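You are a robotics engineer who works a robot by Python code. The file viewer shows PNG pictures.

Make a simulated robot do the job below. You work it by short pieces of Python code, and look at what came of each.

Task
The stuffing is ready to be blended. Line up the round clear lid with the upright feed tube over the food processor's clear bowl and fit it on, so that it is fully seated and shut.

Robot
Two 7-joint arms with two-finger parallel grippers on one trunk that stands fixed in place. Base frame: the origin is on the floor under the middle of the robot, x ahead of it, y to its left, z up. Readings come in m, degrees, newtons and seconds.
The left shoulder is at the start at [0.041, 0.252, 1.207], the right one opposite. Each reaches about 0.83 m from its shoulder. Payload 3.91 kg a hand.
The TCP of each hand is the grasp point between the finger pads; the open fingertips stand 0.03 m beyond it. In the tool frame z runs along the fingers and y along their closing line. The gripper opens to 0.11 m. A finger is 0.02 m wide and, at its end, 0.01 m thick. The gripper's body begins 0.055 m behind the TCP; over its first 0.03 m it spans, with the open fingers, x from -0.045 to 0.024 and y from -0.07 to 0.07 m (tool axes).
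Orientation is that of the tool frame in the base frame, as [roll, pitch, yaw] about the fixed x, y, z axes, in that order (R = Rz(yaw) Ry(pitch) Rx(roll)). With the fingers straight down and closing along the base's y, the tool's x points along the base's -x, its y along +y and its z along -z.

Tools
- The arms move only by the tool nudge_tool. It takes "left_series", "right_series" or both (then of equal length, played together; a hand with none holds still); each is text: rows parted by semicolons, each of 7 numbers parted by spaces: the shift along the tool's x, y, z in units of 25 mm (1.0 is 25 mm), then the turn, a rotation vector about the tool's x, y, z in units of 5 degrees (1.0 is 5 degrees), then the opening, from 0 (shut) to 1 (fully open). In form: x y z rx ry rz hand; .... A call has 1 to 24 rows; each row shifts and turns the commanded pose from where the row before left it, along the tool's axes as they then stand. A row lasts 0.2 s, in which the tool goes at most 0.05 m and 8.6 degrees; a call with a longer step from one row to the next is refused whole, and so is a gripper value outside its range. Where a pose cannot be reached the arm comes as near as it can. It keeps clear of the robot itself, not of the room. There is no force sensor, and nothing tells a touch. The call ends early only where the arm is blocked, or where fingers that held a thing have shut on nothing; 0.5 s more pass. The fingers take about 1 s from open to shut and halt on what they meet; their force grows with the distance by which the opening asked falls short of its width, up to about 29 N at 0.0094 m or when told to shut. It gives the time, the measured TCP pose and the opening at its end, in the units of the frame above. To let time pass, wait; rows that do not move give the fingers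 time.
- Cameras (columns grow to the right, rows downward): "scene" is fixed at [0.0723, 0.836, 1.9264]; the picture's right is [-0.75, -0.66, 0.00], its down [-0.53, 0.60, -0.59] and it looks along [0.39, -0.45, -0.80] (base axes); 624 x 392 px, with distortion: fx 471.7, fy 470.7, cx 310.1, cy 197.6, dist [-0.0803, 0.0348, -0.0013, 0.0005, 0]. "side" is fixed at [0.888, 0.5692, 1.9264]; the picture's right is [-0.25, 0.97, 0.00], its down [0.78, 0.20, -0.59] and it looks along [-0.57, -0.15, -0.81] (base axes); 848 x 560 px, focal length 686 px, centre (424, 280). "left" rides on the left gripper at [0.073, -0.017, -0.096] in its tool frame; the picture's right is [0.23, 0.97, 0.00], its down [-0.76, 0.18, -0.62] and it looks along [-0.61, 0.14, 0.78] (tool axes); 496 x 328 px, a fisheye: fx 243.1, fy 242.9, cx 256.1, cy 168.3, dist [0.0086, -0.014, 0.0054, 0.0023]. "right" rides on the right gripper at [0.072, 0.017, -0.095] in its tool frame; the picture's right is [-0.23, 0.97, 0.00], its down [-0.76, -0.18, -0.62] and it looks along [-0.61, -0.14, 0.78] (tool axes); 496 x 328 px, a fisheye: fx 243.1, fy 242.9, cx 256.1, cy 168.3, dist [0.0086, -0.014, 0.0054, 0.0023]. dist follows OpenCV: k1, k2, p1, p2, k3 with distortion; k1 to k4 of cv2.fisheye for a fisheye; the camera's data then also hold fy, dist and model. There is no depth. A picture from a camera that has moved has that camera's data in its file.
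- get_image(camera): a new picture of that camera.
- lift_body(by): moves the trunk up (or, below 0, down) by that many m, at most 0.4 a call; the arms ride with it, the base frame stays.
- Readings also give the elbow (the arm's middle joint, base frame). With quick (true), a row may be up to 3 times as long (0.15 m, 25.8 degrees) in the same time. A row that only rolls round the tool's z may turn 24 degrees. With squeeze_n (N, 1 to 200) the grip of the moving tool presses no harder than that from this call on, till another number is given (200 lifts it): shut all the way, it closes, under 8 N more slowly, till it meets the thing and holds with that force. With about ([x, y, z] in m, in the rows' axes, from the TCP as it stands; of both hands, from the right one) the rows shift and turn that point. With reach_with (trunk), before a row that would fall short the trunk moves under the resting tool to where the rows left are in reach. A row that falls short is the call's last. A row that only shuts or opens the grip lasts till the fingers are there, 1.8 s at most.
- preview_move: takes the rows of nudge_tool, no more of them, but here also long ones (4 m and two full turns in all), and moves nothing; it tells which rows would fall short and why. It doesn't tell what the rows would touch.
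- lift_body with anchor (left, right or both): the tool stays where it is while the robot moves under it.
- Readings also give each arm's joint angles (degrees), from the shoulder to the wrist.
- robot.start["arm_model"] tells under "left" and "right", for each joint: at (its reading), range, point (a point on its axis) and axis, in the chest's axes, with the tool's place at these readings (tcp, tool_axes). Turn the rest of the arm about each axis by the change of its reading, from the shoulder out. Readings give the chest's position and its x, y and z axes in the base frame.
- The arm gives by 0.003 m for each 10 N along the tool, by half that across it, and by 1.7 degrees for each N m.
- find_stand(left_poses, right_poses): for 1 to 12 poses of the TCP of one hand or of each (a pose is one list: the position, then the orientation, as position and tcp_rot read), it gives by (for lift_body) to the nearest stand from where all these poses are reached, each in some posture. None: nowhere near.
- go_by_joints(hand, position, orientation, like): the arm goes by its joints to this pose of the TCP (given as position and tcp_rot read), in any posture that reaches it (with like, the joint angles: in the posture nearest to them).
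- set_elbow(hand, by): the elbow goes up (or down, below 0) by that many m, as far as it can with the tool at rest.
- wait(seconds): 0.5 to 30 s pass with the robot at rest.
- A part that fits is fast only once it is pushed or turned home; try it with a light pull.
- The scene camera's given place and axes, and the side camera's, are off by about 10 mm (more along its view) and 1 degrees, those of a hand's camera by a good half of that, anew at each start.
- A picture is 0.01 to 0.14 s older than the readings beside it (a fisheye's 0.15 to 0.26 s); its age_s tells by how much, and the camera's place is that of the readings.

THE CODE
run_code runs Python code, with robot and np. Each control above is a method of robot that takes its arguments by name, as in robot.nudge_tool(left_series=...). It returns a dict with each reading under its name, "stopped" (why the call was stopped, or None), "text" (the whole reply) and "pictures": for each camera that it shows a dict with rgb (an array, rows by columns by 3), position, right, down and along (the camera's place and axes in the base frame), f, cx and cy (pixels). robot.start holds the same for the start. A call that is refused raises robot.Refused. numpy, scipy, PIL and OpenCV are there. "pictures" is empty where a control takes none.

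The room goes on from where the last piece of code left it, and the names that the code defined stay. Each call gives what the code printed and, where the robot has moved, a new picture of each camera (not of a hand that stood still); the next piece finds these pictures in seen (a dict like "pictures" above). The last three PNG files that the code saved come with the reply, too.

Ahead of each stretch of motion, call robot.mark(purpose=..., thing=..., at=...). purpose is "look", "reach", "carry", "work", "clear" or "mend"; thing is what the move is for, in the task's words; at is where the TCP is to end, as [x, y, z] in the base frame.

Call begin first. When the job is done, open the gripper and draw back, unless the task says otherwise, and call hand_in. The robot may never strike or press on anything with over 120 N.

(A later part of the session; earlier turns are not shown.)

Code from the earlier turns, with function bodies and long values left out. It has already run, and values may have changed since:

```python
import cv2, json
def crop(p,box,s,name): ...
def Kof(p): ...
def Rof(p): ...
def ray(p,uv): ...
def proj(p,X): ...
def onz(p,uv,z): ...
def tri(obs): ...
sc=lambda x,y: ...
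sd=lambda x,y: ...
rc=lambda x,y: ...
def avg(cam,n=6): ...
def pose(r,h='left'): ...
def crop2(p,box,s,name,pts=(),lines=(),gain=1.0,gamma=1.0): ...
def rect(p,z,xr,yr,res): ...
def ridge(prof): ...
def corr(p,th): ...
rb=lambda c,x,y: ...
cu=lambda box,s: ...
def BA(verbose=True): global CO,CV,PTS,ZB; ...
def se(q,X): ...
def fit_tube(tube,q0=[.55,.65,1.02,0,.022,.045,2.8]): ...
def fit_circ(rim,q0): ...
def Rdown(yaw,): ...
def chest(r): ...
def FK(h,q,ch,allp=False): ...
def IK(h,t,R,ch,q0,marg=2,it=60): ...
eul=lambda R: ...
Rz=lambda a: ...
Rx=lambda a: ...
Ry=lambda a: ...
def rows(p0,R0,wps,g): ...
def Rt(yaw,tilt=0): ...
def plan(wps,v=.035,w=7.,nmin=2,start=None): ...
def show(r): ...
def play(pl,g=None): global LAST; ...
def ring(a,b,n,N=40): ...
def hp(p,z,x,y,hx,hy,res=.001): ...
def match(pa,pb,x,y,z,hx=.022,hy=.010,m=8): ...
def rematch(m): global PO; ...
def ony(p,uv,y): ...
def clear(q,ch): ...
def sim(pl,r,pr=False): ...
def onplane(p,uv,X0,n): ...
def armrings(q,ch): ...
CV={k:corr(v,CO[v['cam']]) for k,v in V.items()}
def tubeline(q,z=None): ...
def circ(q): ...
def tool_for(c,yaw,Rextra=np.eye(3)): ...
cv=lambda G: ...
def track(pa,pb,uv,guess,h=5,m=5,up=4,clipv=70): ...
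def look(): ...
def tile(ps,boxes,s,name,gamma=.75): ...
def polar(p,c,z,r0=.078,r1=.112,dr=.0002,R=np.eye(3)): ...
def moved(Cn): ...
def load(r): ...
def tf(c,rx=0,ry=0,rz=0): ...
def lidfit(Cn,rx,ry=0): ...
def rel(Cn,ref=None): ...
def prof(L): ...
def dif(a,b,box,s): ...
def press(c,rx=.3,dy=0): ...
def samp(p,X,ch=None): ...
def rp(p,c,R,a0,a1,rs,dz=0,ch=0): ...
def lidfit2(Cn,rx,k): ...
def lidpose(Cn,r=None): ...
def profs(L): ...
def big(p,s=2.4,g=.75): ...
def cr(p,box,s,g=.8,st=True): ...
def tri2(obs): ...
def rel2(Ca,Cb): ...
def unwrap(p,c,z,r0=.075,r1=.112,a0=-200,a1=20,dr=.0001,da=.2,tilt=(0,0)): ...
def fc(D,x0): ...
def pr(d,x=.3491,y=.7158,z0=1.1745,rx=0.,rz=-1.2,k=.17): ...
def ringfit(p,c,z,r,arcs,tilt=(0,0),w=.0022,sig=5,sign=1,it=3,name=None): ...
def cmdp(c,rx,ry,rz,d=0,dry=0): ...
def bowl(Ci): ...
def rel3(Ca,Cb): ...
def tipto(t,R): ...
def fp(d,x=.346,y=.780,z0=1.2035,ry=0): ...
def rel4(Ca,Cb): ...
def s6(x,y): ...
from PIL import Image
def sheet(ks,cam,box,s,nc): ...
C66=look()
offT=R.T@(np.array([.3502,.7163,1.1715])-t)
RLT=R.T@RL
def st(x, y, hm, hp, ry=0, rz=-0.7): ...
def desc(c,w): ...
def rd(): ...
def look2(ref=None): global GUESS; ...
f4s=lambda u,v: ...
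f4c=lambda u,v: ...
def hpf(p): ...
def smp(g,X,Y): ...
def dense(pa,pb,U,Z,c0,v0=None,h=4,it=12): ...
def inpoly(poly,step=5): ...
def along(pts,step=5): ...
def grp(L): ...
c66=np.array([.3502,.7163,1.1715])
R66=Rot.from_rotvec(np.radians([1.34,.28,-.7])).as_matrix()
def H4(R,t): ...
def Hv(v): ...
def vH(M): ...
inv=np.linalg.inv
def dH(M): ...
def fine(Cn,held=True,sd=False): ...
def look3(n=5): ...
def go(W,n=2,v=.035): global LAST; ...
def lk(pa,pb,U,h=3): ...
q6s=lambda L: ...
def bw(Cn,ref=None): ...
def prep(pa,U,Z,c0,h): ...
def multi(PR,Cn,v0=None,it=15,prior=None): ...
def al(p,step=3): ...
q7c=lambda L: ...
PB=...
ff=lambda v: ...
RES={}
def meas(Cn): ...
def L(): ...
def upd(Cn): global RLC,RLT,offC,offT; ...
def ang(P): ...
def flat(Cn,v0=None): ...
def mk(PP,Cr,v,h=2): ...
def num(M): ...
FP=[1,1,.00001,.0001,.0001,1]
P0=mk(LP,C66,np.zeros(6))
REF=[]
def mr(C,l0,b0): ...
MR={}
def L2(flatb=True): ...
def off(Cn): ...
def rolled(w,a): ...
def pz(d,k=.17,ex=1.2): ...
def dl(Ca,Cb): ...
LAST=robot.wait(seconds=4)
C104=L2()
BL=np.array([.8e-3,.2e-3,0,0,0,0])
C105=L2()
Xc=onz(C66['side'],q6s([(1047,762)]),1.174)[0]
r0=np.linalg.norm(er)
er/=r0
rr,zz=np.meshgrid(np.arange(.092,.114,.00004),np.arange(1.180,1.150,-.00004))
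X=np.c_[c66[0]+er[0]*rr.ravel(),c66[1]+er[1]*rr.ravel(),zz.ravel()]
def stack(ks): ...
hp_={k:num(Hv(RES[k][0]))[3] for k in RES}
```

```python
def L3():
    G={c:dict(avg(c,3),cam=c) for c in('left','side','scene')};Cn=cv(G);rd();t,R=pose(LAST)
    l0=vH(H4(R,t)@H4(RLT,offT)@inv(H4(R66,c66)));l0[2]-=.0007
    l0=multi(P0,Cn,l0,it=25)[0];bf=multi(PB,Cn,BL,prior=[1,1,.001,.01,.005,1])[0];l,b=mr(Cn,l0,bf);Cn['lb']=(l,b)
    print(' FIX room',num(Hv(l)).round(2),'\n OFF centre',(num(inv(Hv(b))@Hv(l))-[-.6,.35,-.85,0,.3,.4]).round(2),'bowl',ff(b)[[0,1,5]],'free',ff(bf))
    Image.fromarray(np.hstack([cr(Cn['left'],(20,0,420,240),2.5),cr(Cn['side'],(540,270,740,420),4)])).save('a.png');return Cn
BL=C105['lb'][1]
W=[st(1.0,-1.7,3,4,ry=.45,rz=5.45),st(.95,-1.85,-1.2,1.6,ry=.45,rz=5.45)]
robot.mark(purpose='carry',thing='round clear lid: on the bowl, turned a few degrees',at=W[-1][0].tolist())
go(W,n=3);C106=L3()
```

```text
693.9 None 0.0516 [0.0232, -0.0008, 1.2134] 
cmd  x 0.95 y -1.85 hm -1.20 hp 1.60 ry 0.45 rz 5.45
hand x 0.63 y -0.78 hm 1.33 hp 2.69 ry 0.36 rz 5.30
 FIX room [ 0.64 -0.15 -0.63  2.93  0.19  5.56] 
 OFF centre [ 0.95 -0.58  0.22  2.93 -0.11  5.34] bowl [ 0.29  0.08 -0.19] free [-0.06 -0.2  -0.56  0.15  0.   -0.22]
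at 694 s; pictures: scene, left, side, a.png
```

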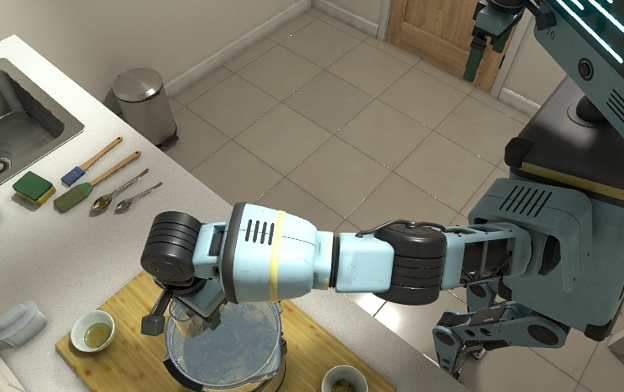

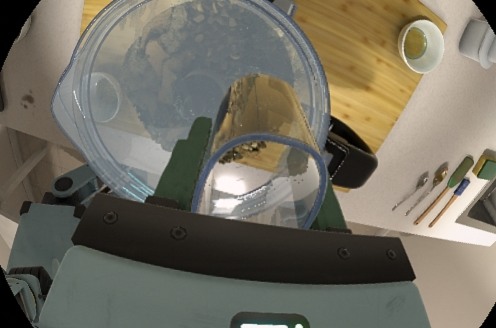

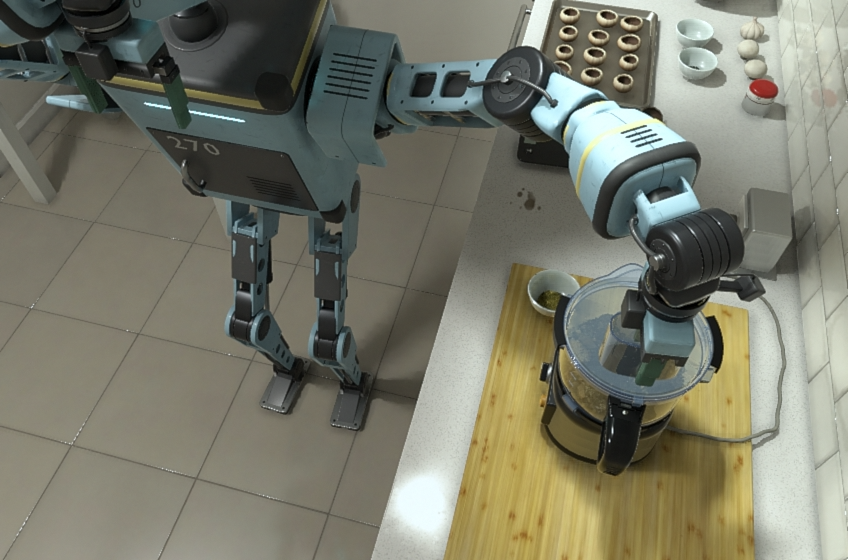

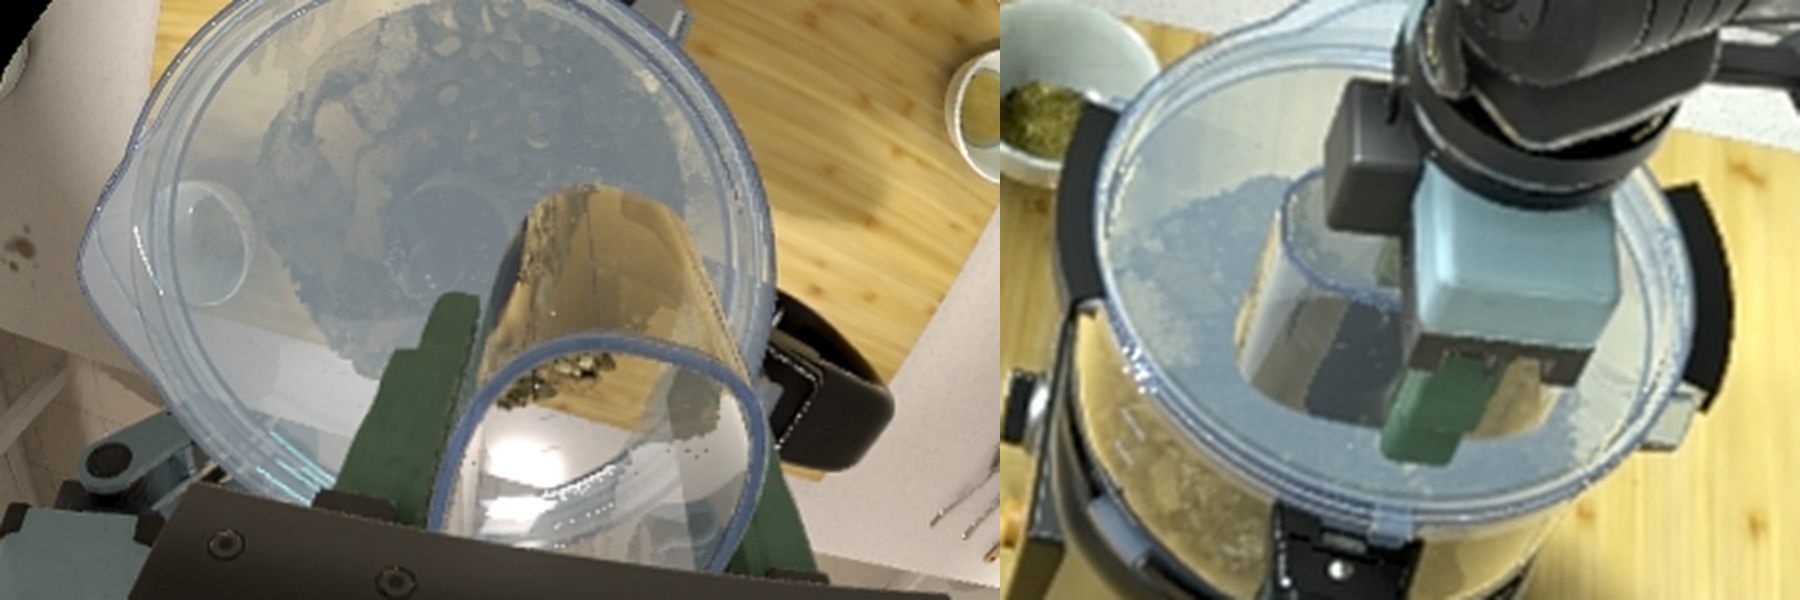

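```python
go([st(.1,-1.85,-.2,1.6,ry=.5,rz=5.45),st(.1,-1.8,-3.,.6,ry=.5,rz=5.45)],n=2);C107=L3()
```

```text
695.0 None 0.0516 [0.0233, -0.0008, 1.2134] 
cmd  x 0.10 y -1.80 hm -3.00 hp 0.60 ry 0.50 rz 5.45
hand x 0.32 y -0.52 hm -0.96 hp 1.08 ry 0.57 rz 5.40
 FIX room [-0.06 -0.32 -2.93  0.97  0.41  5.58] 
 OFF centre [ 0.27 -0.71 -2.08  0.97  0.11  5.34] bowl [ 0.26  0.03 -0.17] free [-0.01 -0.19 -0.5   0.14  0.04 -0.22]
at 695 s; pictures: scene, side, a.png
```

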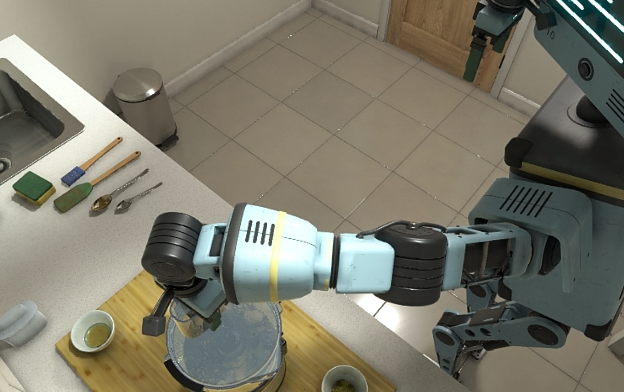

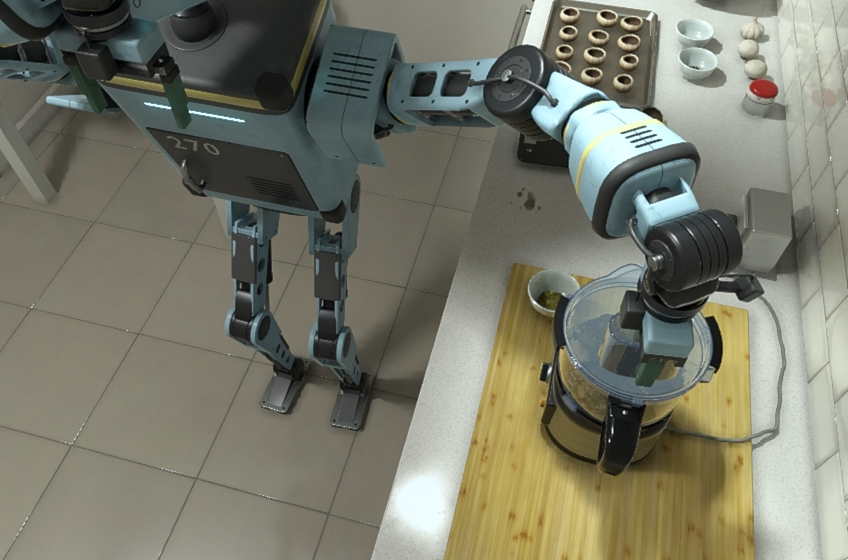

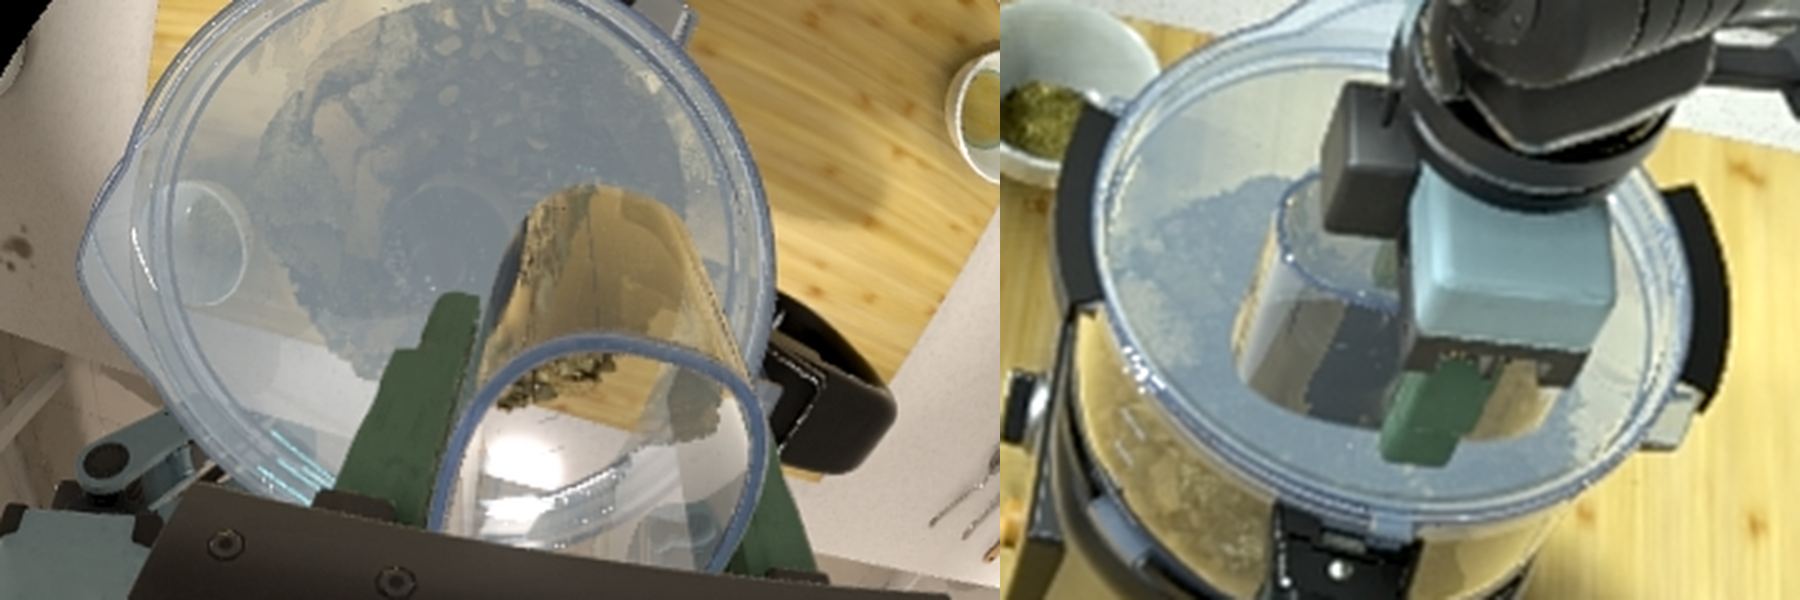

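```python
go([st(.0,-.3,-3.,1.1,ry=.5,rz=5.45)],n=2);C108=L3()
```

```text
695.7 None 0.0516 [0.0216, -0.0013, 1.2119] 
cmd  x 0.00 y -0.30 hm -3.00 hp 1.10 ry 0.50 rz 5.45
hand x 0.27 y -0.34 hm -1.69 hp 1.13 ry 0.28 rz 5.40
 FIX room [-0.01 -0.3  -3.31  0.95  0.35  5.63] 
 OFF centre [ 0.3  -0.69 -2.45  0.94  0.05  5.41] bowl [ 0.29  0.04 -0.18] free [ 0.08 -0.18 -0.28  0.12  0.05 -0.22]
at 696 s; pictures: scene, side, a.png
```

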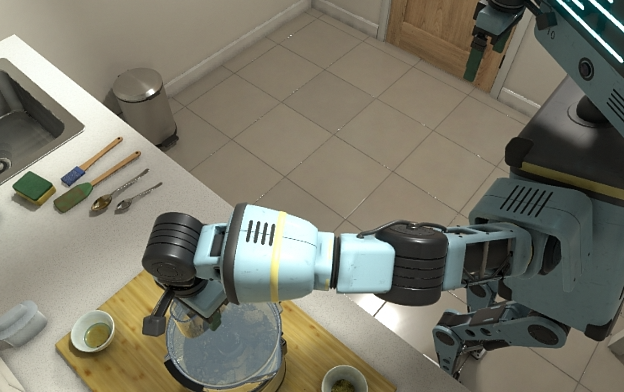

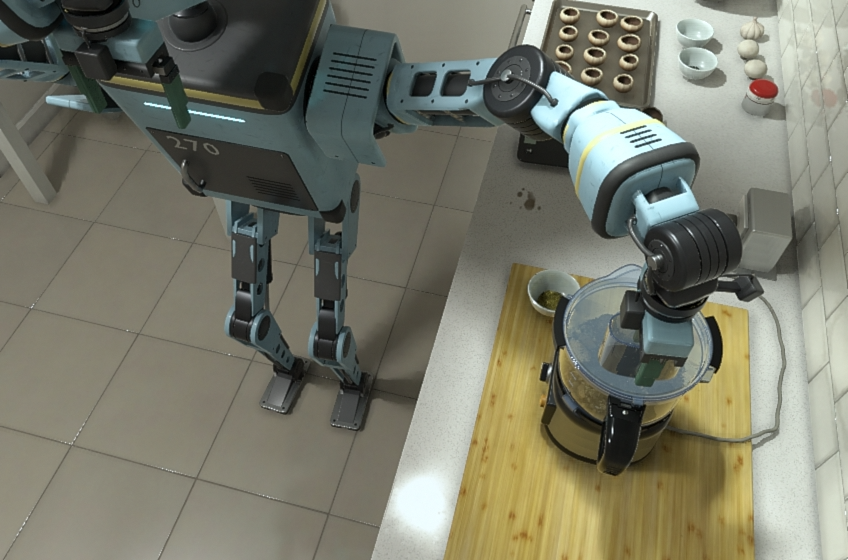

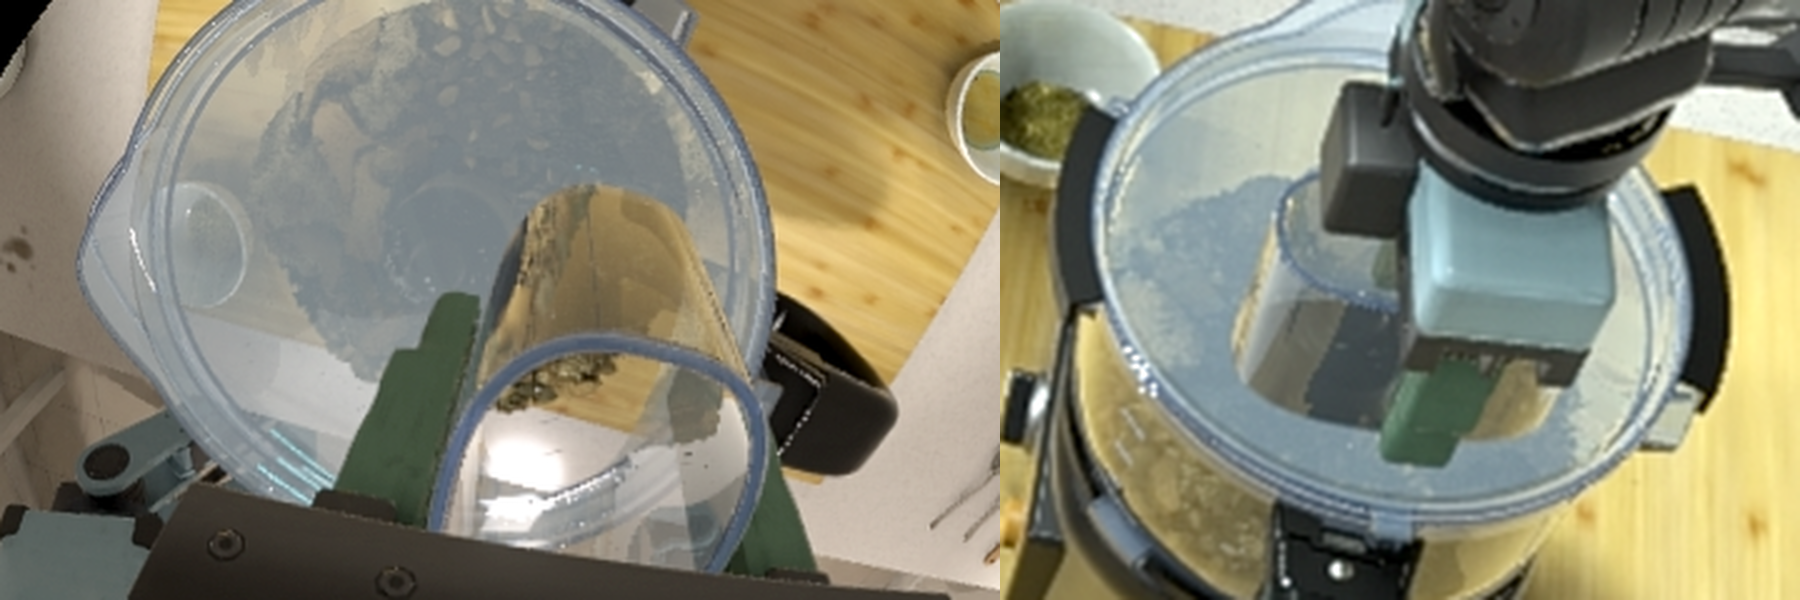

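```python
go([st(.0,1.3,-3.,2.0,ry=.5,rz=5.45)],n=2);C109=L3()
```

```text
696.4 None 0.0516 [0.0219, -0.0013, 1.2118] 
cmd  x 0.00 y 1.30 hm -3.00 hp 2.00 ry 0.50 rz 5.45
hand x 0.86 y -0.84 hm -1.55 hp 0.16 ry 0.37 rz 5.60
 FIX room [ 0.36  0.1  -2.63  1.04  0.25  5.75] 
 OFF centre [ 0.52 -0.57 -1.78  1.04 -0.05  5.45] bowl [ 0.44  0.31 -0.09] free [ 0.34  0.43 -0.03 -0.3   0.07 -0.13]
at 696 s; pictures: scene, side, a.png
```

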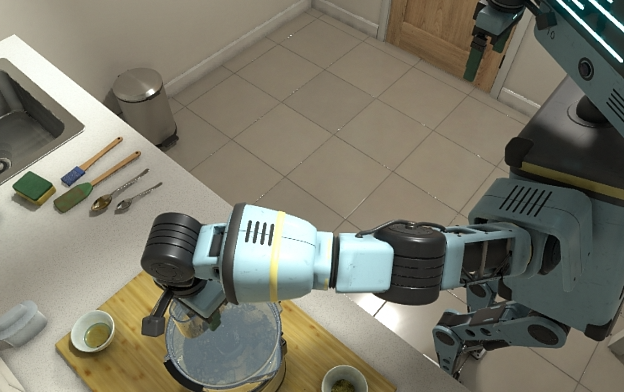

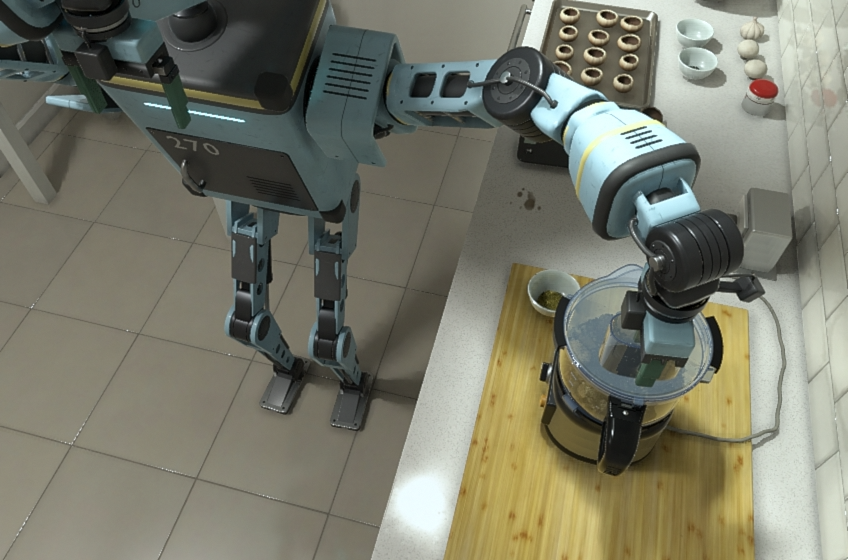

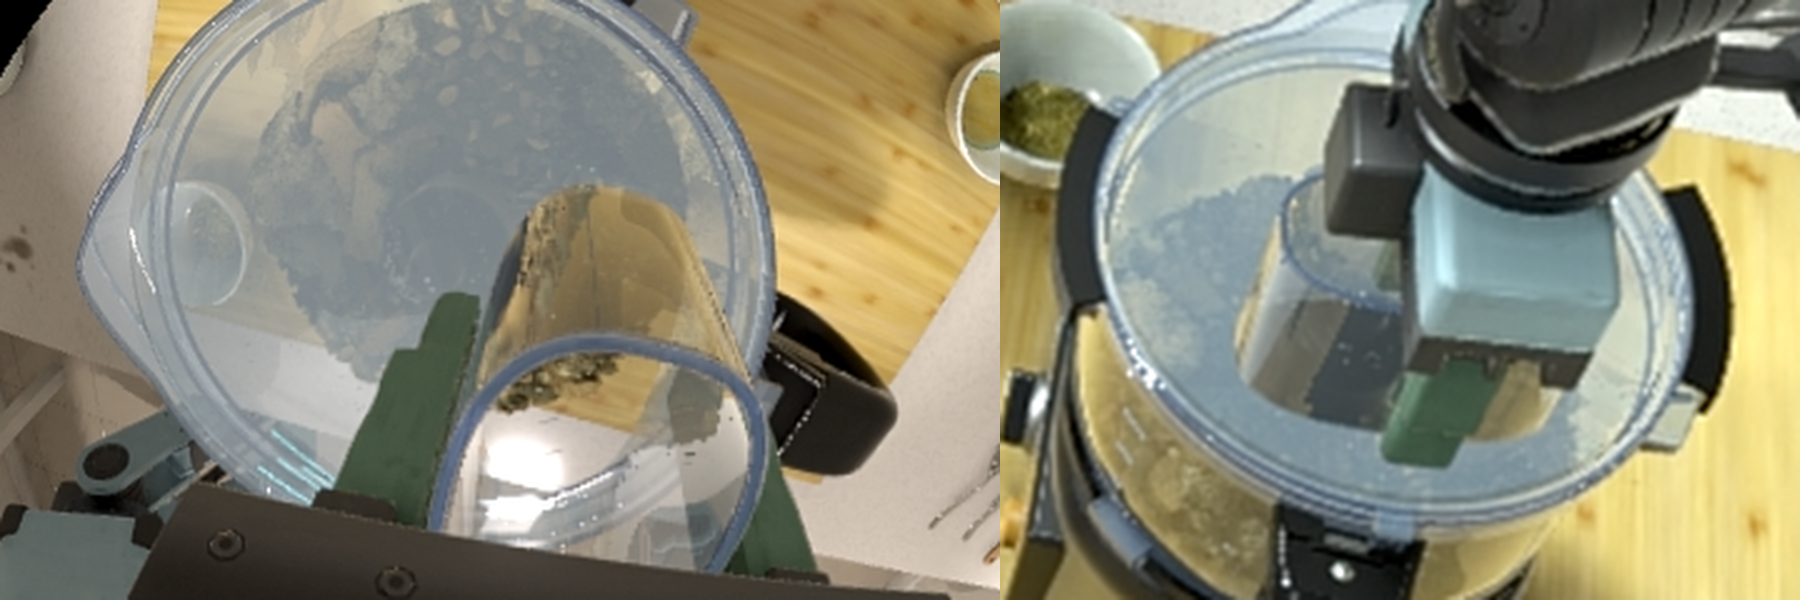

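```python
W=[st(.2,-.1,3.,3.8,ry=.5,rz=5.45),st(.4,-.6,2.5,3.0,ry=.45,rz=-.1)]
robot.mark(purpose='mend',thing='round clear lid: line it up over the bowl again',at=W[-1][0].tolist())
go(W,n=4);C110=L3()
```

```text
698.4 None 0.0516 [0.022, -0.0001, 1.2132] 
cmd  x 0.40 y -0.60 hm 2.50 hp 3.00 ry 0.45 rz -0.10
hand x 0.21 y 0.48 hm 1.96 hp 2.28 ry 0.34 rz -0.00
 FIX room [-0.01  0.74  0.77  3.01  0.2   0.21] 
 OFF centre [ 0.64  0.37  1.63  3.01 -0.1   0.23] bowl [-0.06  0.02 -0.42] free [-0.52 -0.11 -0.51  0.23 -0.02 -0.54]
at 702 s; pictures: scene, left, side, a.png
```

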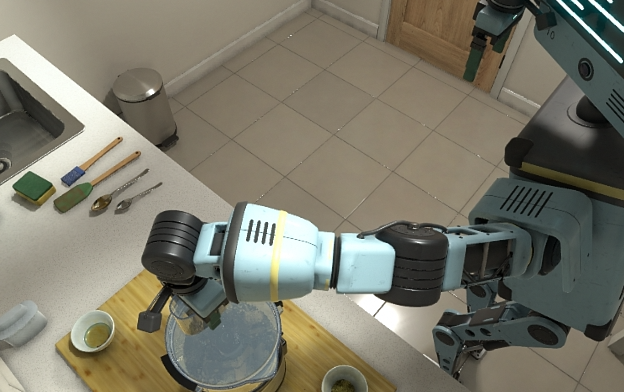

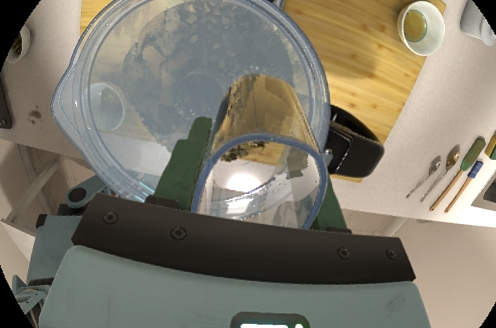

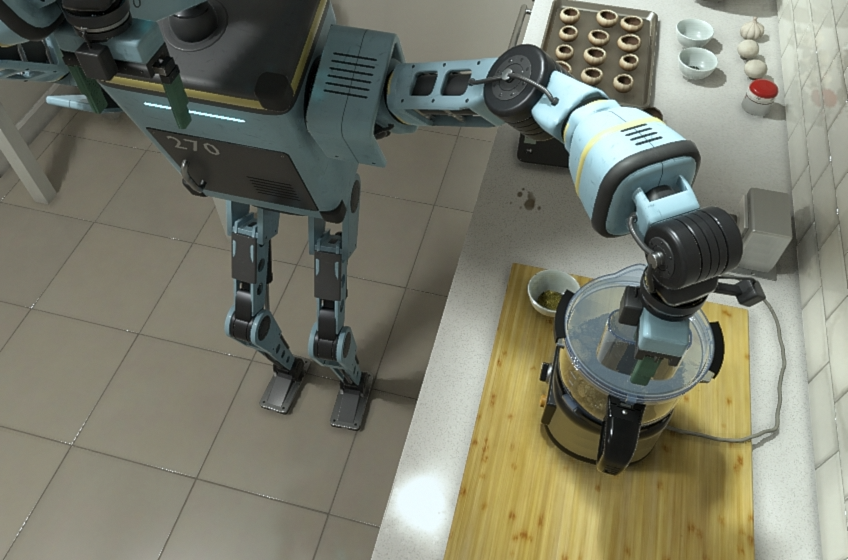

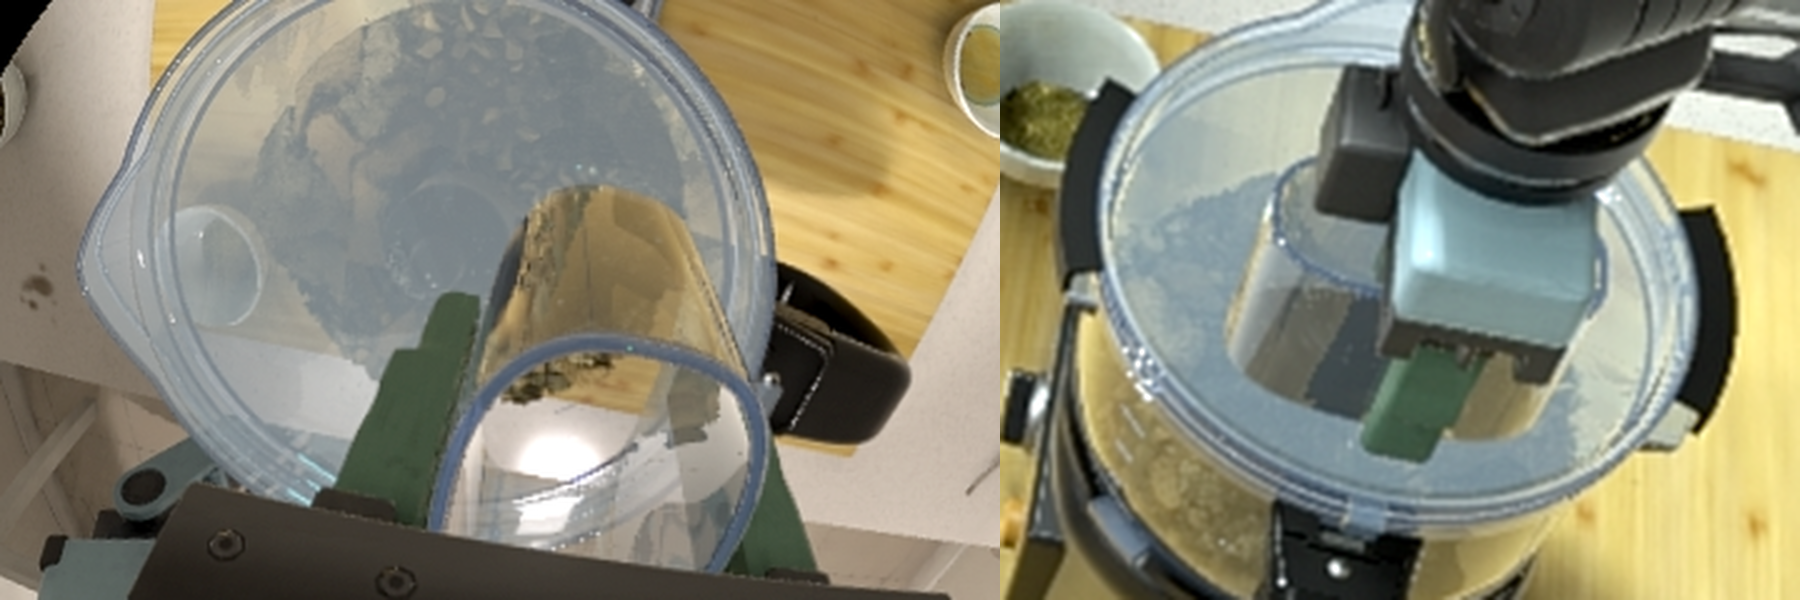

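```python
for k in range(80,111):
    C=globals().get('C%d'%k)
    if C and 'lb' in C: RES[k]=C['lb']
def bsub(C,b0,cam): return np.mean([vH(Hv(multi({cam:pb_[cam]},C,vH(Hv(b0*[1,1,0,0,0,1])@inv(Hv(b))),it=8,prior=FP)[0])@Hv(b)) for pl_,l,pb_,b in REF],0)
for k in(7,8,48,49,52,55,63,65,66,68,95,0,12,14,15,18,25,32,33,39,0,42,44,79,82,84,87,88,90,91,93,94,0,105,106,107,108,110):
    if not k:print();continue
    C=globals()['C%d'%k];l,b=MR.get(k,RES[k]);bs,bc=bsub(C,b,'side'),bsub(C,b,'scene')
    print(k,'side',ff(bs)[[0,1,5]],'stuffing-side',(ff(bc)-ff(bs))[[0,1,5]].round(2),'rel to side',num(inv(Hv(bs))@Hv(l)).round(2))
```

```text
7 side [0.59 0.15 0.17] stuffing-side [ 2.08 -0.78 -0.55] rel to side [-0.65 -0.13 -5.03 -0.05  0.48 -0.46]
8 side [0.63 0.43 0.32] stuffing-side [ 1.92 -0.86 -0.57] rel to side [-0.7  -0.08 -5.87  0.    0.62 -0.39]
48 side [-0.2  -1.36  0.17] stuffing-side [-0.49 -0.1  -0.11] rel to side [-0.34 -0.27 -3.22  0.16  0.02 -1.07]
49 side [-0.16 -1.3   0.16] stuffing-side [-0.56 -0.08 -0.09] rel to side [-0.49 -0.33 -3.7   1.17 -0.08 -0.94]
52 side [-0.17 -0.01  0.19] stuffing-side [-0.58  0.28  0.35] rel to side [-0.46 -0.09 -6.66  0.06  0.25 -0.93]
55 side [-0.07  0.23  0.38] stuffing-side [-0.58  0.19  0.23] rel to side [-0.55 -0.12 -4.99  0.19 -0.02 -0.74]
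63 side [ 0.03  0.04 -0.01] stuffing-side [-0.01  0.11  0.99] rel to side [-0.46 -0.15 -4.97 -0.23  0.22 -0.86]
65 side [ 0.02 -0.03  0.02] stuffing-side [-0.64  0.49  0.23] rel to side [-0.45  0.03 -5.05  0.03  0.27 -0.82]
66 side [0.25 0.03 0.09] stuffing-side [-0.95  0.46  0.31] rel to side [-0.33 -0.01 -4.86  0.03  0.28 -0.8 ]
68 side [-0.03  0.28 -0.07] stuffing-side [-0.64  0.47  0.38] rel to side [-0.23 -0.06 -1.24  2.64  0.01 -0.43]
95 side [ 0.44 -0.56 -0.21] stuffing-side [-0.72  0.59  0.9 ] rel to side [-0.49 -0.14 -6.8  -0.04  0.27  1.26]

12 side [0.61 0.33 0.39] stuffing-side [ 1.9  -0.57 -0.38] rel to side [-0.32  0.92  0.06 -3.13  0.46 -0.26]
14 side [ 0.64 -0.2   0.18] stuffing-side [ 1.71 -0.69 -0.2 ] rel to side [-0.66  0.82  0.83 -3.32  0.19 -0.36]
15 side [ 0.52 -0.42  0.17] stuffing-side [ 1.7  -1.03 -0.33] rel to side [-0.84  0.78  0.43 -3.31 -0.19 -0.54]
18 side [ 0.03 -0.86  0.09] stuffing-side [ 1.35 -0.16 -0.02] rel to side [-0.78  0.92 -0.11 -6.02  0.14 -0.74]
25 side [-0.83 -1.27 -0.1 ] stuffing-side [ 0.4  -0.04 -0.26] rel to side [-0.84  0.84 -0.39 -5.84 -0.18 -0.56]
32 side [-1.05 -1.13 -0.17] stuffing-side [-0.07 -0.14  0.14] rel to side [-0.88  0.56 -0.63 -4.16  0.46 -1.19]
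33 side [-1.06 -1.1  -0.15] stuffing-side [-0.01 -0.07  0.26] rel to side [-0.76  0.55 -0.76 -4.11  0.42 -1.16]
39 side [-0.82 -1.71 -0.13] stuffing-side [-0.21  0.17 -0.27] rel to side [-0.78  0.88 -0.69 -4.35  0.3  -1.17]

42 side [-0.88 -1.72 -0.14] stuffing-side [-0.34  0.09 -0.29] rel to side [-1.39  0.29 -0.71 -0.08  0.42 -1.44]
44 side [-0.94 -1.81 -0.18] stuffing-side [-0.25  0.08 -0.33] rel to side [-1.32  0.34 -1.03  0.6  -1.45 -1.52]
79 side [ 0.72 -0.63 -0.06] stuffing-side [-0.7   0.38  0.6 ] rel to side [-0.38  1.18  3.19  4.05  0.94  0.62]
82 side [ 0.67 -0.35 -0.15] stuffing-side [-0.65  0.09  0.61] rel to side [ 0.09  0.38 -0.07  0.42  0.44  0.4 ]
84 side [ 0.68 -0.28 -0.17] stuffing-side [-0.79  0.14  0.77] rel to side [-0.64 -0.14 -1.26  0.06  0.42  0.51]
87 side [ 0.65 -0.27 -0.17] stuffing-side [-0.73  0.3   0.81] rel to side [-0.47 -0.34 -0.03  0.99  0.35  0.44]
88 side [ 0.63 -0.42 -0.15] stuffing-side [-0.8   0.3   0.74] rel to side [-0.78  0.43 -0.92  0.13  0.5   0.37]
90 side [ 0.58 -0.64 -0.14] stuffing-side [-0.72  0.52  0.69] rel to side [-0.38  0.93 -1.01 -0.61  0.45  0.36]
91 side [ 0.57 -0.59 -0.16] stuffing-side [-0.78  0.38  0.55] rel to side [ 0.07  0.02 -1.05  0.11  0.47  0.38]
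93 side [ 0.54 -0.63 -0.15] stuffing-side [-0.84  0.34  0.63] rel to side [-0.56  0.2  -0.91  0.03  0.27  0.89]
94 side [ 0.5  -0.66 -0.18] stuffing-side [-0.77  0.51  0.77] rel to side [-0.65  0.16 -0.92  0.01  0.22  0.89]

105 side [ 0.44 -0.13 -0.13] stuffing-side [-1.24  0.57 -0.03] rel to side [-0.01  1.08  2.83  5.5   0.25  1.28]
106 side [ 0.42 -0.05 -0.14] stuffing-side [-1.35  0.6  -0.04] rel to side [ 0.21 -0.1  -0.63  2.93  0.19  5.7 ]
107 side [ 0.42 -0.03 -0.15] stuffing-side [-1.4   0.47  0.05] rel to side [-0.48 -0.29 -2.93  0.97  0.41  5.73]
108 side [ 0.43  0.01 -0.18] stuffing-side [-1.37  0.48  0.13] rel to side [-0.44 -0.31 -3.3   0.94  0.35  5.8 ]
110 side [-0.03 -0.12 -0.36] stuffing-side [-1.16  0.72  0.04] rel to side [0.02 0.86 0.77 3.01 0.2  0.57]
at 702 s; pictures: none, as the robot has not moved
```

```python
base=[(al(q6s([(412,915),(410,935),(405,970),(385,1010)]),2),1.155),(al(q6s([(634,955),(622,990),(612,1020)]),2),1.155),(q6s([(513,973)]),1.158),(al(np.array([(603,424),(601,440),(598,452),(599,465),(606,473),(616,475),(624,471),(632,460),(638,447),(641,432),(641,423.)])),1.12),(al(q6s([(150,885),(180,930),(215,965)]),2),1.07),(q6s([(200,750),(185,790)]),1.11)]
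led=[(q6s([(975,793),(990,793),(1005,793),(1020,792),(105,575),(118,580)]),1.158)]
wall=[(al(q6s([(860,860),(835,920),(805,965)])),1.10),(al(q6s([(122,640),(133,720),(160,800)])),1.09)]
KH=(7,8,47,48,49,52,54,55,56,63,65,66,68,95);KP=(12,14,15,17,18,24,25,27,32,33,35,38,39,90)
SETS={}
for nm,F in(('base',base),('led',base+led),('led2',base+led*3),('all',base+led*2+wall)):
    PP={'side':grp(F)};B1=mk(PP,C66,np.zeros(6));RF=[]
    for k in(7,14,32,41,48,65,79,88,93,105):
        C=globals()['C%d'%k];b=multi(B1,C,RES[k][1]*[1,1,0,0,0,1],it=10,prior=FP)[0];RF.append((mk(PP,C,b),b))
    SETS[nm]=RF
    def ev(k):
        C=globals()['C%d'%k];l,b0=MR.get(k,RES[k]);b=np.mean([vH(Hv(multi(p_,C,vH(Hv(b0*[1,1,0,0,0,1])@inv(Hv(b))),it=8,prior=FP)[0])@Hv(b)) for p_,b in RF],0)
        return np.r_[num(inv(Hv(b))@Hv(l))[:2],ff(b)[[1,5]]]
    A=np.array([ev(k) for k in KH]);B=np.array([ev(k) for k in KP]);c=(A.mean(0)+B.mean(0))[:2]/2
    print(nm,A.mean(0)[:2].round(2),A.std(0)[:2].round(2),B.mean(0)[:2].round(2),B.std(0)[:2].round(2),'centre',c.round(2))
    print('  ',{k:(ev(k)-[*c,0,0]).round(2).tolist() for k in(42,44,79,82,84,87,88,91,93,94,105,107,110)})
```

```text
base [-0.23 -0.15] [0.16 0.11] [-0.51  0.78] [0.21 0.11] centre [-0.37  0.32]
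   {42: [-0.82, -0.07, -1.68, -0.26], 44: [-0.69, 0.03, -1.81, -0.28], 79: [0.24, 0.8, -0.58, -0.17], 82: [0.71, 0.05, -0.34, -0.25], 84: [-0.02, -0.48, -0.26, -0.28], 87: [0.15, -0.67, -0.25, -0.27], 88: [-0.16, 0.07, -0.37, -0.26], 91: [0.67, -0.39, -0.5, -0.3], 93: [0.04, -0.21, -0.53, -0.29], 94: [-0.05, -0.24, -0.57, -0.32], 105: [0.59, 0.78, -0.15, -0.22], 107: [0.13, -0.6, -0.04, -0.25], 110: [0.6, 0.47, -0.05, -0.49]}
led [-0.16 -0.05] [0.17 0.07] [-0.44  0.87] [0.17 0.08] centre [-0.3   0.41]
   {42: [-0.81, -0.09, -1.76, -0.22], 44: [-0.76, -0.08, -1.79, -0.28], 79: [0.13, 0.66, -0.52, -0.19], 82: [0.62, -0.06, -0.31, -0.25], 84: [-0.09, -0.54, -0.28, -0.26], 87: [0.08, -0.75, -0.26, -0.27], 88: [-0.26, -0.05, -0.34, -0.27], 91: [0.57, -0.51, -0.48, -0.31], 93: [-0.06, -0.35, -0.49, -0.3], 94: [-0.13, -0.35, -0.55, -0.32], 105: [0.56, 0.73, -0.19, -0.2], 107: [0.08, -0.65, -0.08, -0.23], 110: [0.56, 0.41, -0.07, -0.48]}
led2 [-0.15 -0.04] [0.18 0.08] [-0.41  0.88] [0.16 0.07] centre [-0.28  0.42]
   {42: [-0.81, -0.11, -1.75, -0.22], 44: [-0.76, -0.11, -1.77, -0.29], 79: [0.1, 0.62, -0.5, -0.2], 82: [0.58, -0.07, -0.31, -0.25], 84: [-0.12, -0.54, -0.29, -0.26], 87: [0.04, -0.76, -0.27, -0.26], 88: [-0.3, -0.07, -0.33, -0.27], 91: [0.54, -0.52, -0.47, -0.3], 93: [-0.09, -0.37, -0.47, -0.3], 94: [-0.16, -0.37, -0.55, -0.31], 105: [0.55, 0.72, -0.19, -0.19], 107: [0.08, -0.65, -0.09, -0.23], 110: [0.55, 0.37, -0.04, -0.49]}
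all [-0.16 -0.02] [0.17 0.07] [-0.43  0.9 ] [0.16 0.06] centre [-0.3   0.44]
   {42: [-0.8, -0.12, -1.76, -0.21], 44: [-0.74, -0.14, -1.77, -0.29], 79: [0.09, 0.69, -0.59, -0.17], 82: [0.58, -0.01, -0.4, -0.22], 84: [-0.12, -0.48, -0.38, -0.23], 87: [0.04, -0.71, -0.34, -0.24], 88: [-0.3, -0.03, -0.4, -0.25], 91: [0.54, -0.43, -0.59, -0.26], 93: [-0.1, -0.25, -0.62, -0.25], 94: [-0.16, -0.27, -0.66, -0.27], 105: [0.56, 0.72, -0.21, -0.19], 107: [0.07, -0.62, -0.15, -0.21], 110: [0.58, 0.3, -0.0, -0.5]}
at 702 s; pictures: none, as the robot has not moved
```

```python
PPall={'side':grp(base+led*2+wall)};PBs=mk(PPall,C66,np.zeros(6));CEN=np.array([-.3,.44,-.85,0,.3,.5])
def L4(l0=None):
    global BL,LL
    G={c:dict(avg(c,3),cam=c) for c in('left','side','scene')};Cn=cv(G);t,R=pose(LAST)
    if l0 is None: rd();l0=vH(H4(R,t)@H4(RLT,offT)@inv(H4(R66,c66)));l0[2]-=.0007
    l0=multi(P0,Cn,l0,it=25)[0];bf=multi(PBs,Cn,BL,prior=[1,1,.0004,.01,.004,1])[0]
    l=np.mean([vH(Hv(multi(pl_,Cn,vH(Hv(l0)@inv(Hv(l))),it=8)[0])@Hv(l)) for pl_,l,pb_,b in REF],0)
    b=np.mean([vH(Hv(multi(p_,Cn,vH(Hv(bf*[1,1,0,0,0,1])@inv(Hv(b))),it=8,prior=FP)[0])@Hv(b)) for p_,b in SETS['all']],0)
    Cn['lb']=(l,b);BL=b;LL=l;Cn['o']=num(inv(Hv(b))@Hv(l))-CEN
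    print(' room',num(Hv(l)).round(2),'\n OFF centre',Cn['o'].round(2),'bowl',ff(b)[[0,1,5]],'free',ff(bf))
    Image.fromarray(np.hstack([cr(Cn['left'],(20,0,420,240),2.5),cr(Cn['side'],(540,270,740,420),4)])).save('a.png');return Cn
S=np.array([.0,-.9,1.3,.4])
robot.mark(purpose='carry',thing='round clear lid: centred and level on the bowl',at=st(*S)[0].tolist())
go([st(*S,ry=.55,rz=-.1)],n=2);C111=L4()
```

```text
703.7 None 0.0516 [0.0222, -0.0, 1.2132] 
cmd  x 0.00 y -0.90 hm 1.30 hp 0.40 ry 0.55 rz -0.10
hand x -0.39 y 0.27 hm 0.66 hp -0.48 ry 0.53 rz -0.00
 room [-1.09  0.79 -0.82  0.18  0.45  0.21] 
 OFF centre [-0.5   0.33  0.04  0.17  0.15  0.21] bowl [-0.3   0.01 -0.5 ] free [-0.49 -0.   -0.45  0.07  0.05 -0.48]
at 708 s; pictures: scene, side, a.png
```

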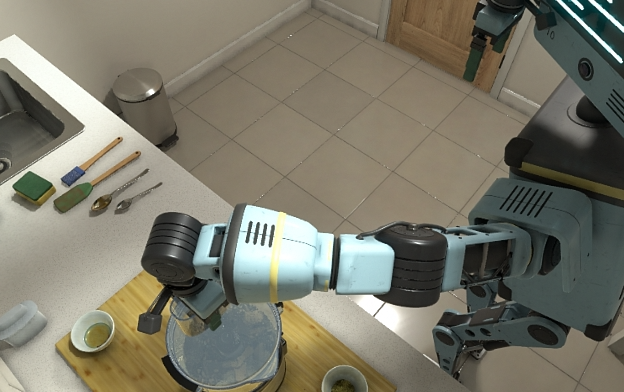

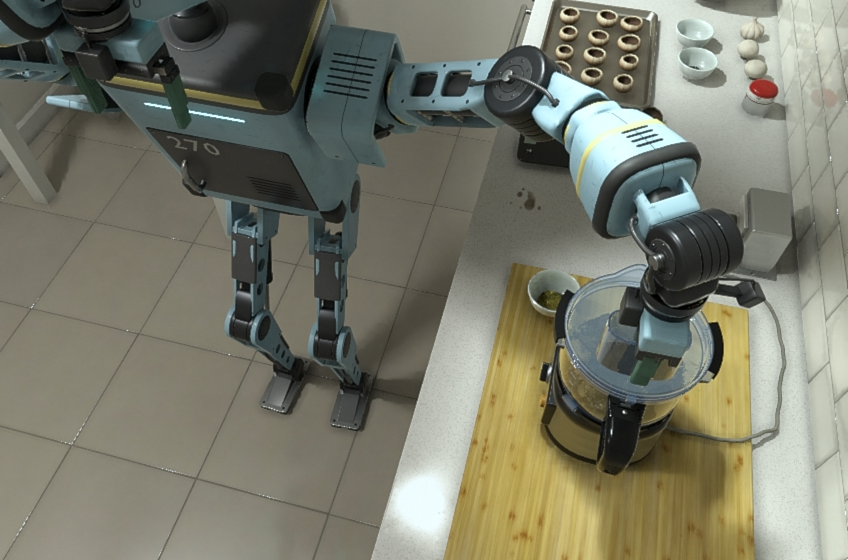

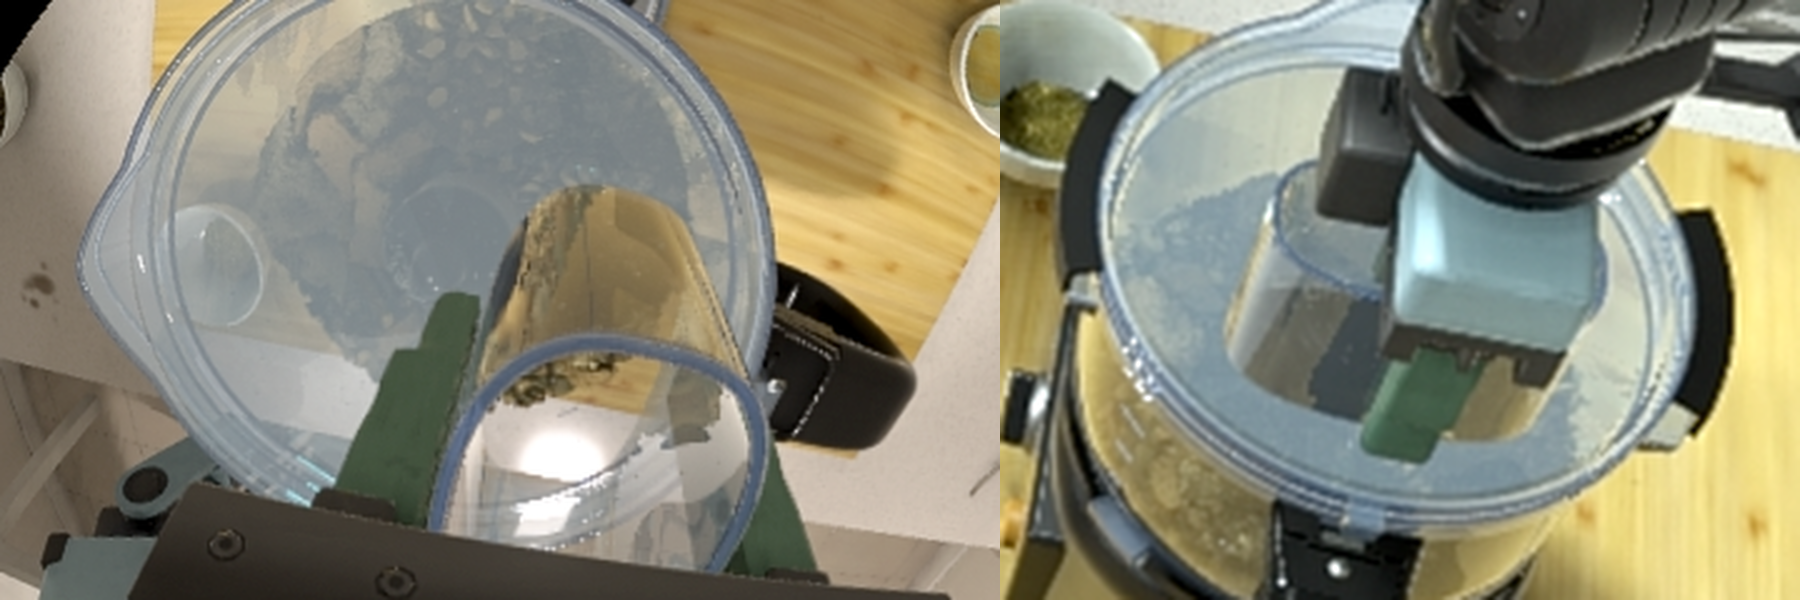

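```python
S=S+[.45,0,0,0];ROLL=.38
def hop(up=.9):
    go([rolled(st(*(S+[0,0,up,up]),ry=.5,rz=-.1),ROLL),rolled(st(*(S-[0,0,.1,.1]),ry=.5,rz=-.1),ROLL)],n=1);return L4()
C112=hop()
```

```text
712.5 None 0.0516 [0.022, 0.0001, 1.2132] 
cmd  x 0.47 y -1.19 hm 1.20 hp 0.30 ry 0.49 rz 0.28
hand x -0.02 y 0.61 hm 1.21 hp 0.80 ry 0.44 rz 0.40
 room [ 0.06  0.68 -0.34  0.89  0.34  0.49] 
 OFF centre [0.64 0.19 0.52 0.89 0.04 0.5 ] bowl [-0.29  0.05 -0.51] free [-0.49 -0.03 -0.53  0.15  0.03 -0.49]
at 716 s; pictures: scene, side, a.png
```

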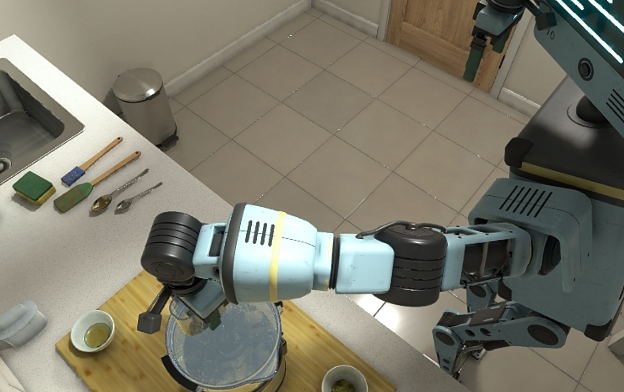

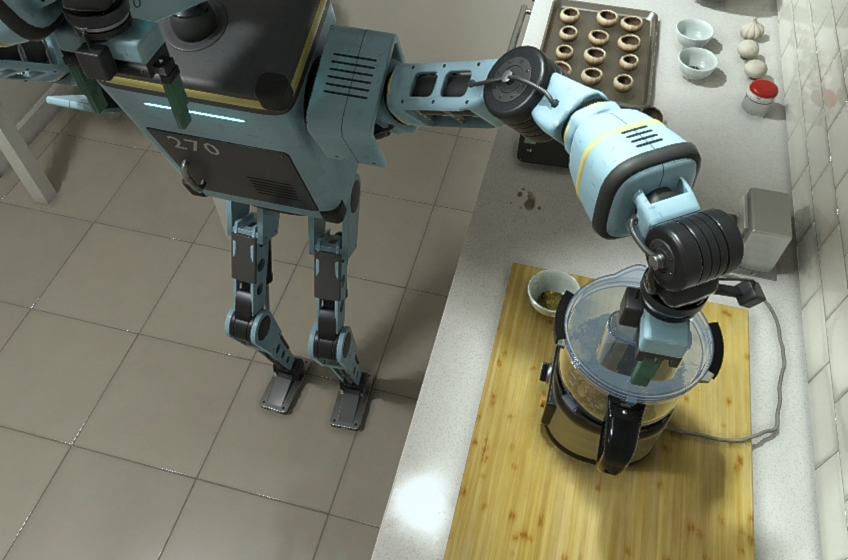

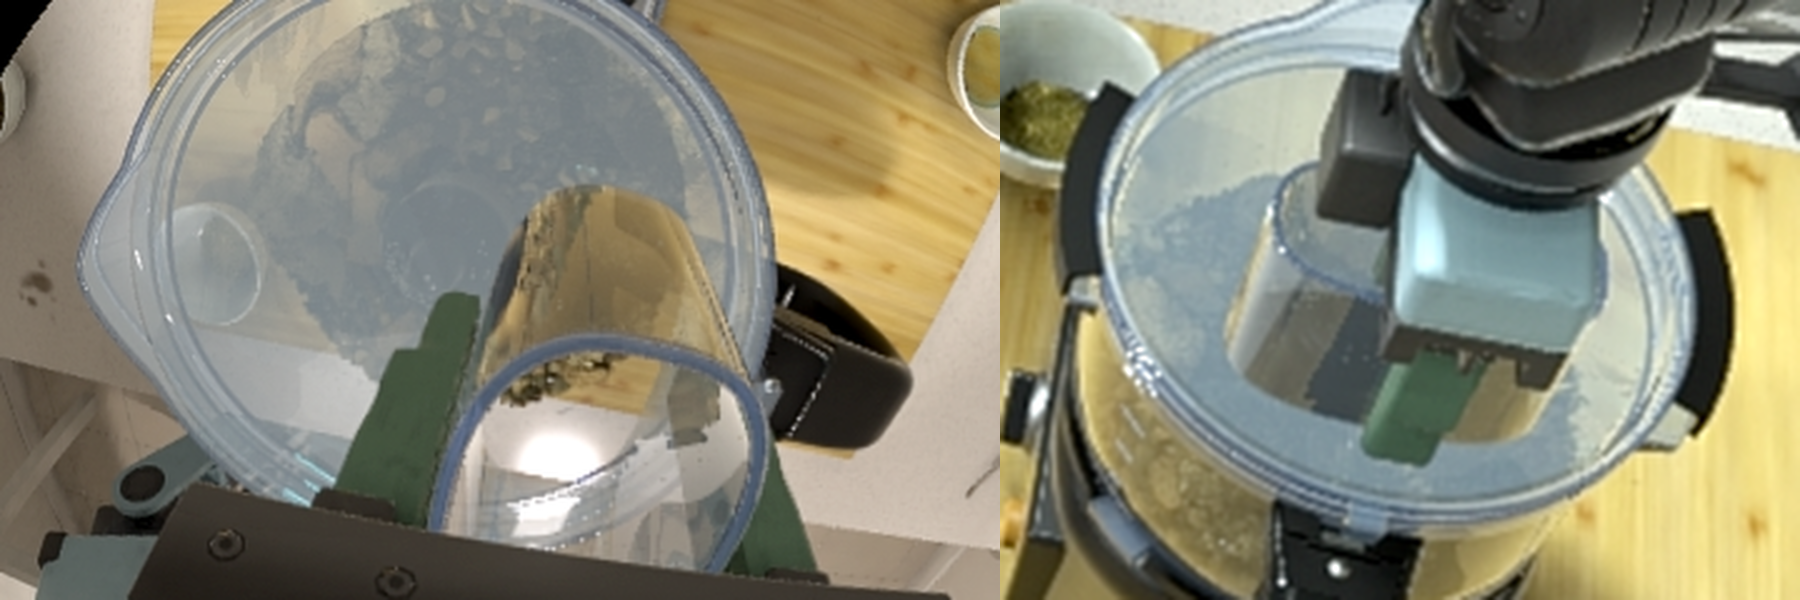

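```python
S=S+[-.3,0,-.9,-1.0];ROLL=.66
go([rolled(st(*S,ry=.5,rz=-.1),ROLL)],n=2);C113=L4()
```

```text
721.0 None 0.0516 [0.022, -0.0001, 1.2132] 
cmd  x 0.19 y -1.41 hm 0.40 hp -0.61 ry 0.49 rz 0.56
hand x -0.23 y 0.19 hm 1.01 hp 0.60 ry 0.44 rz 0.30
 room [-0.42  0.29 -0.88  0.08  0.39  0.48] 
 OFF centre [ 0.15 -0.21 -0.02  0.08  0.1   0.48] bowl [-0.28  0.06 -0.51] free [-0.44  0.01 -0.42  0.12  0.01 -0.5 ]
at 725 s; pictures: scene, side, a.png
```

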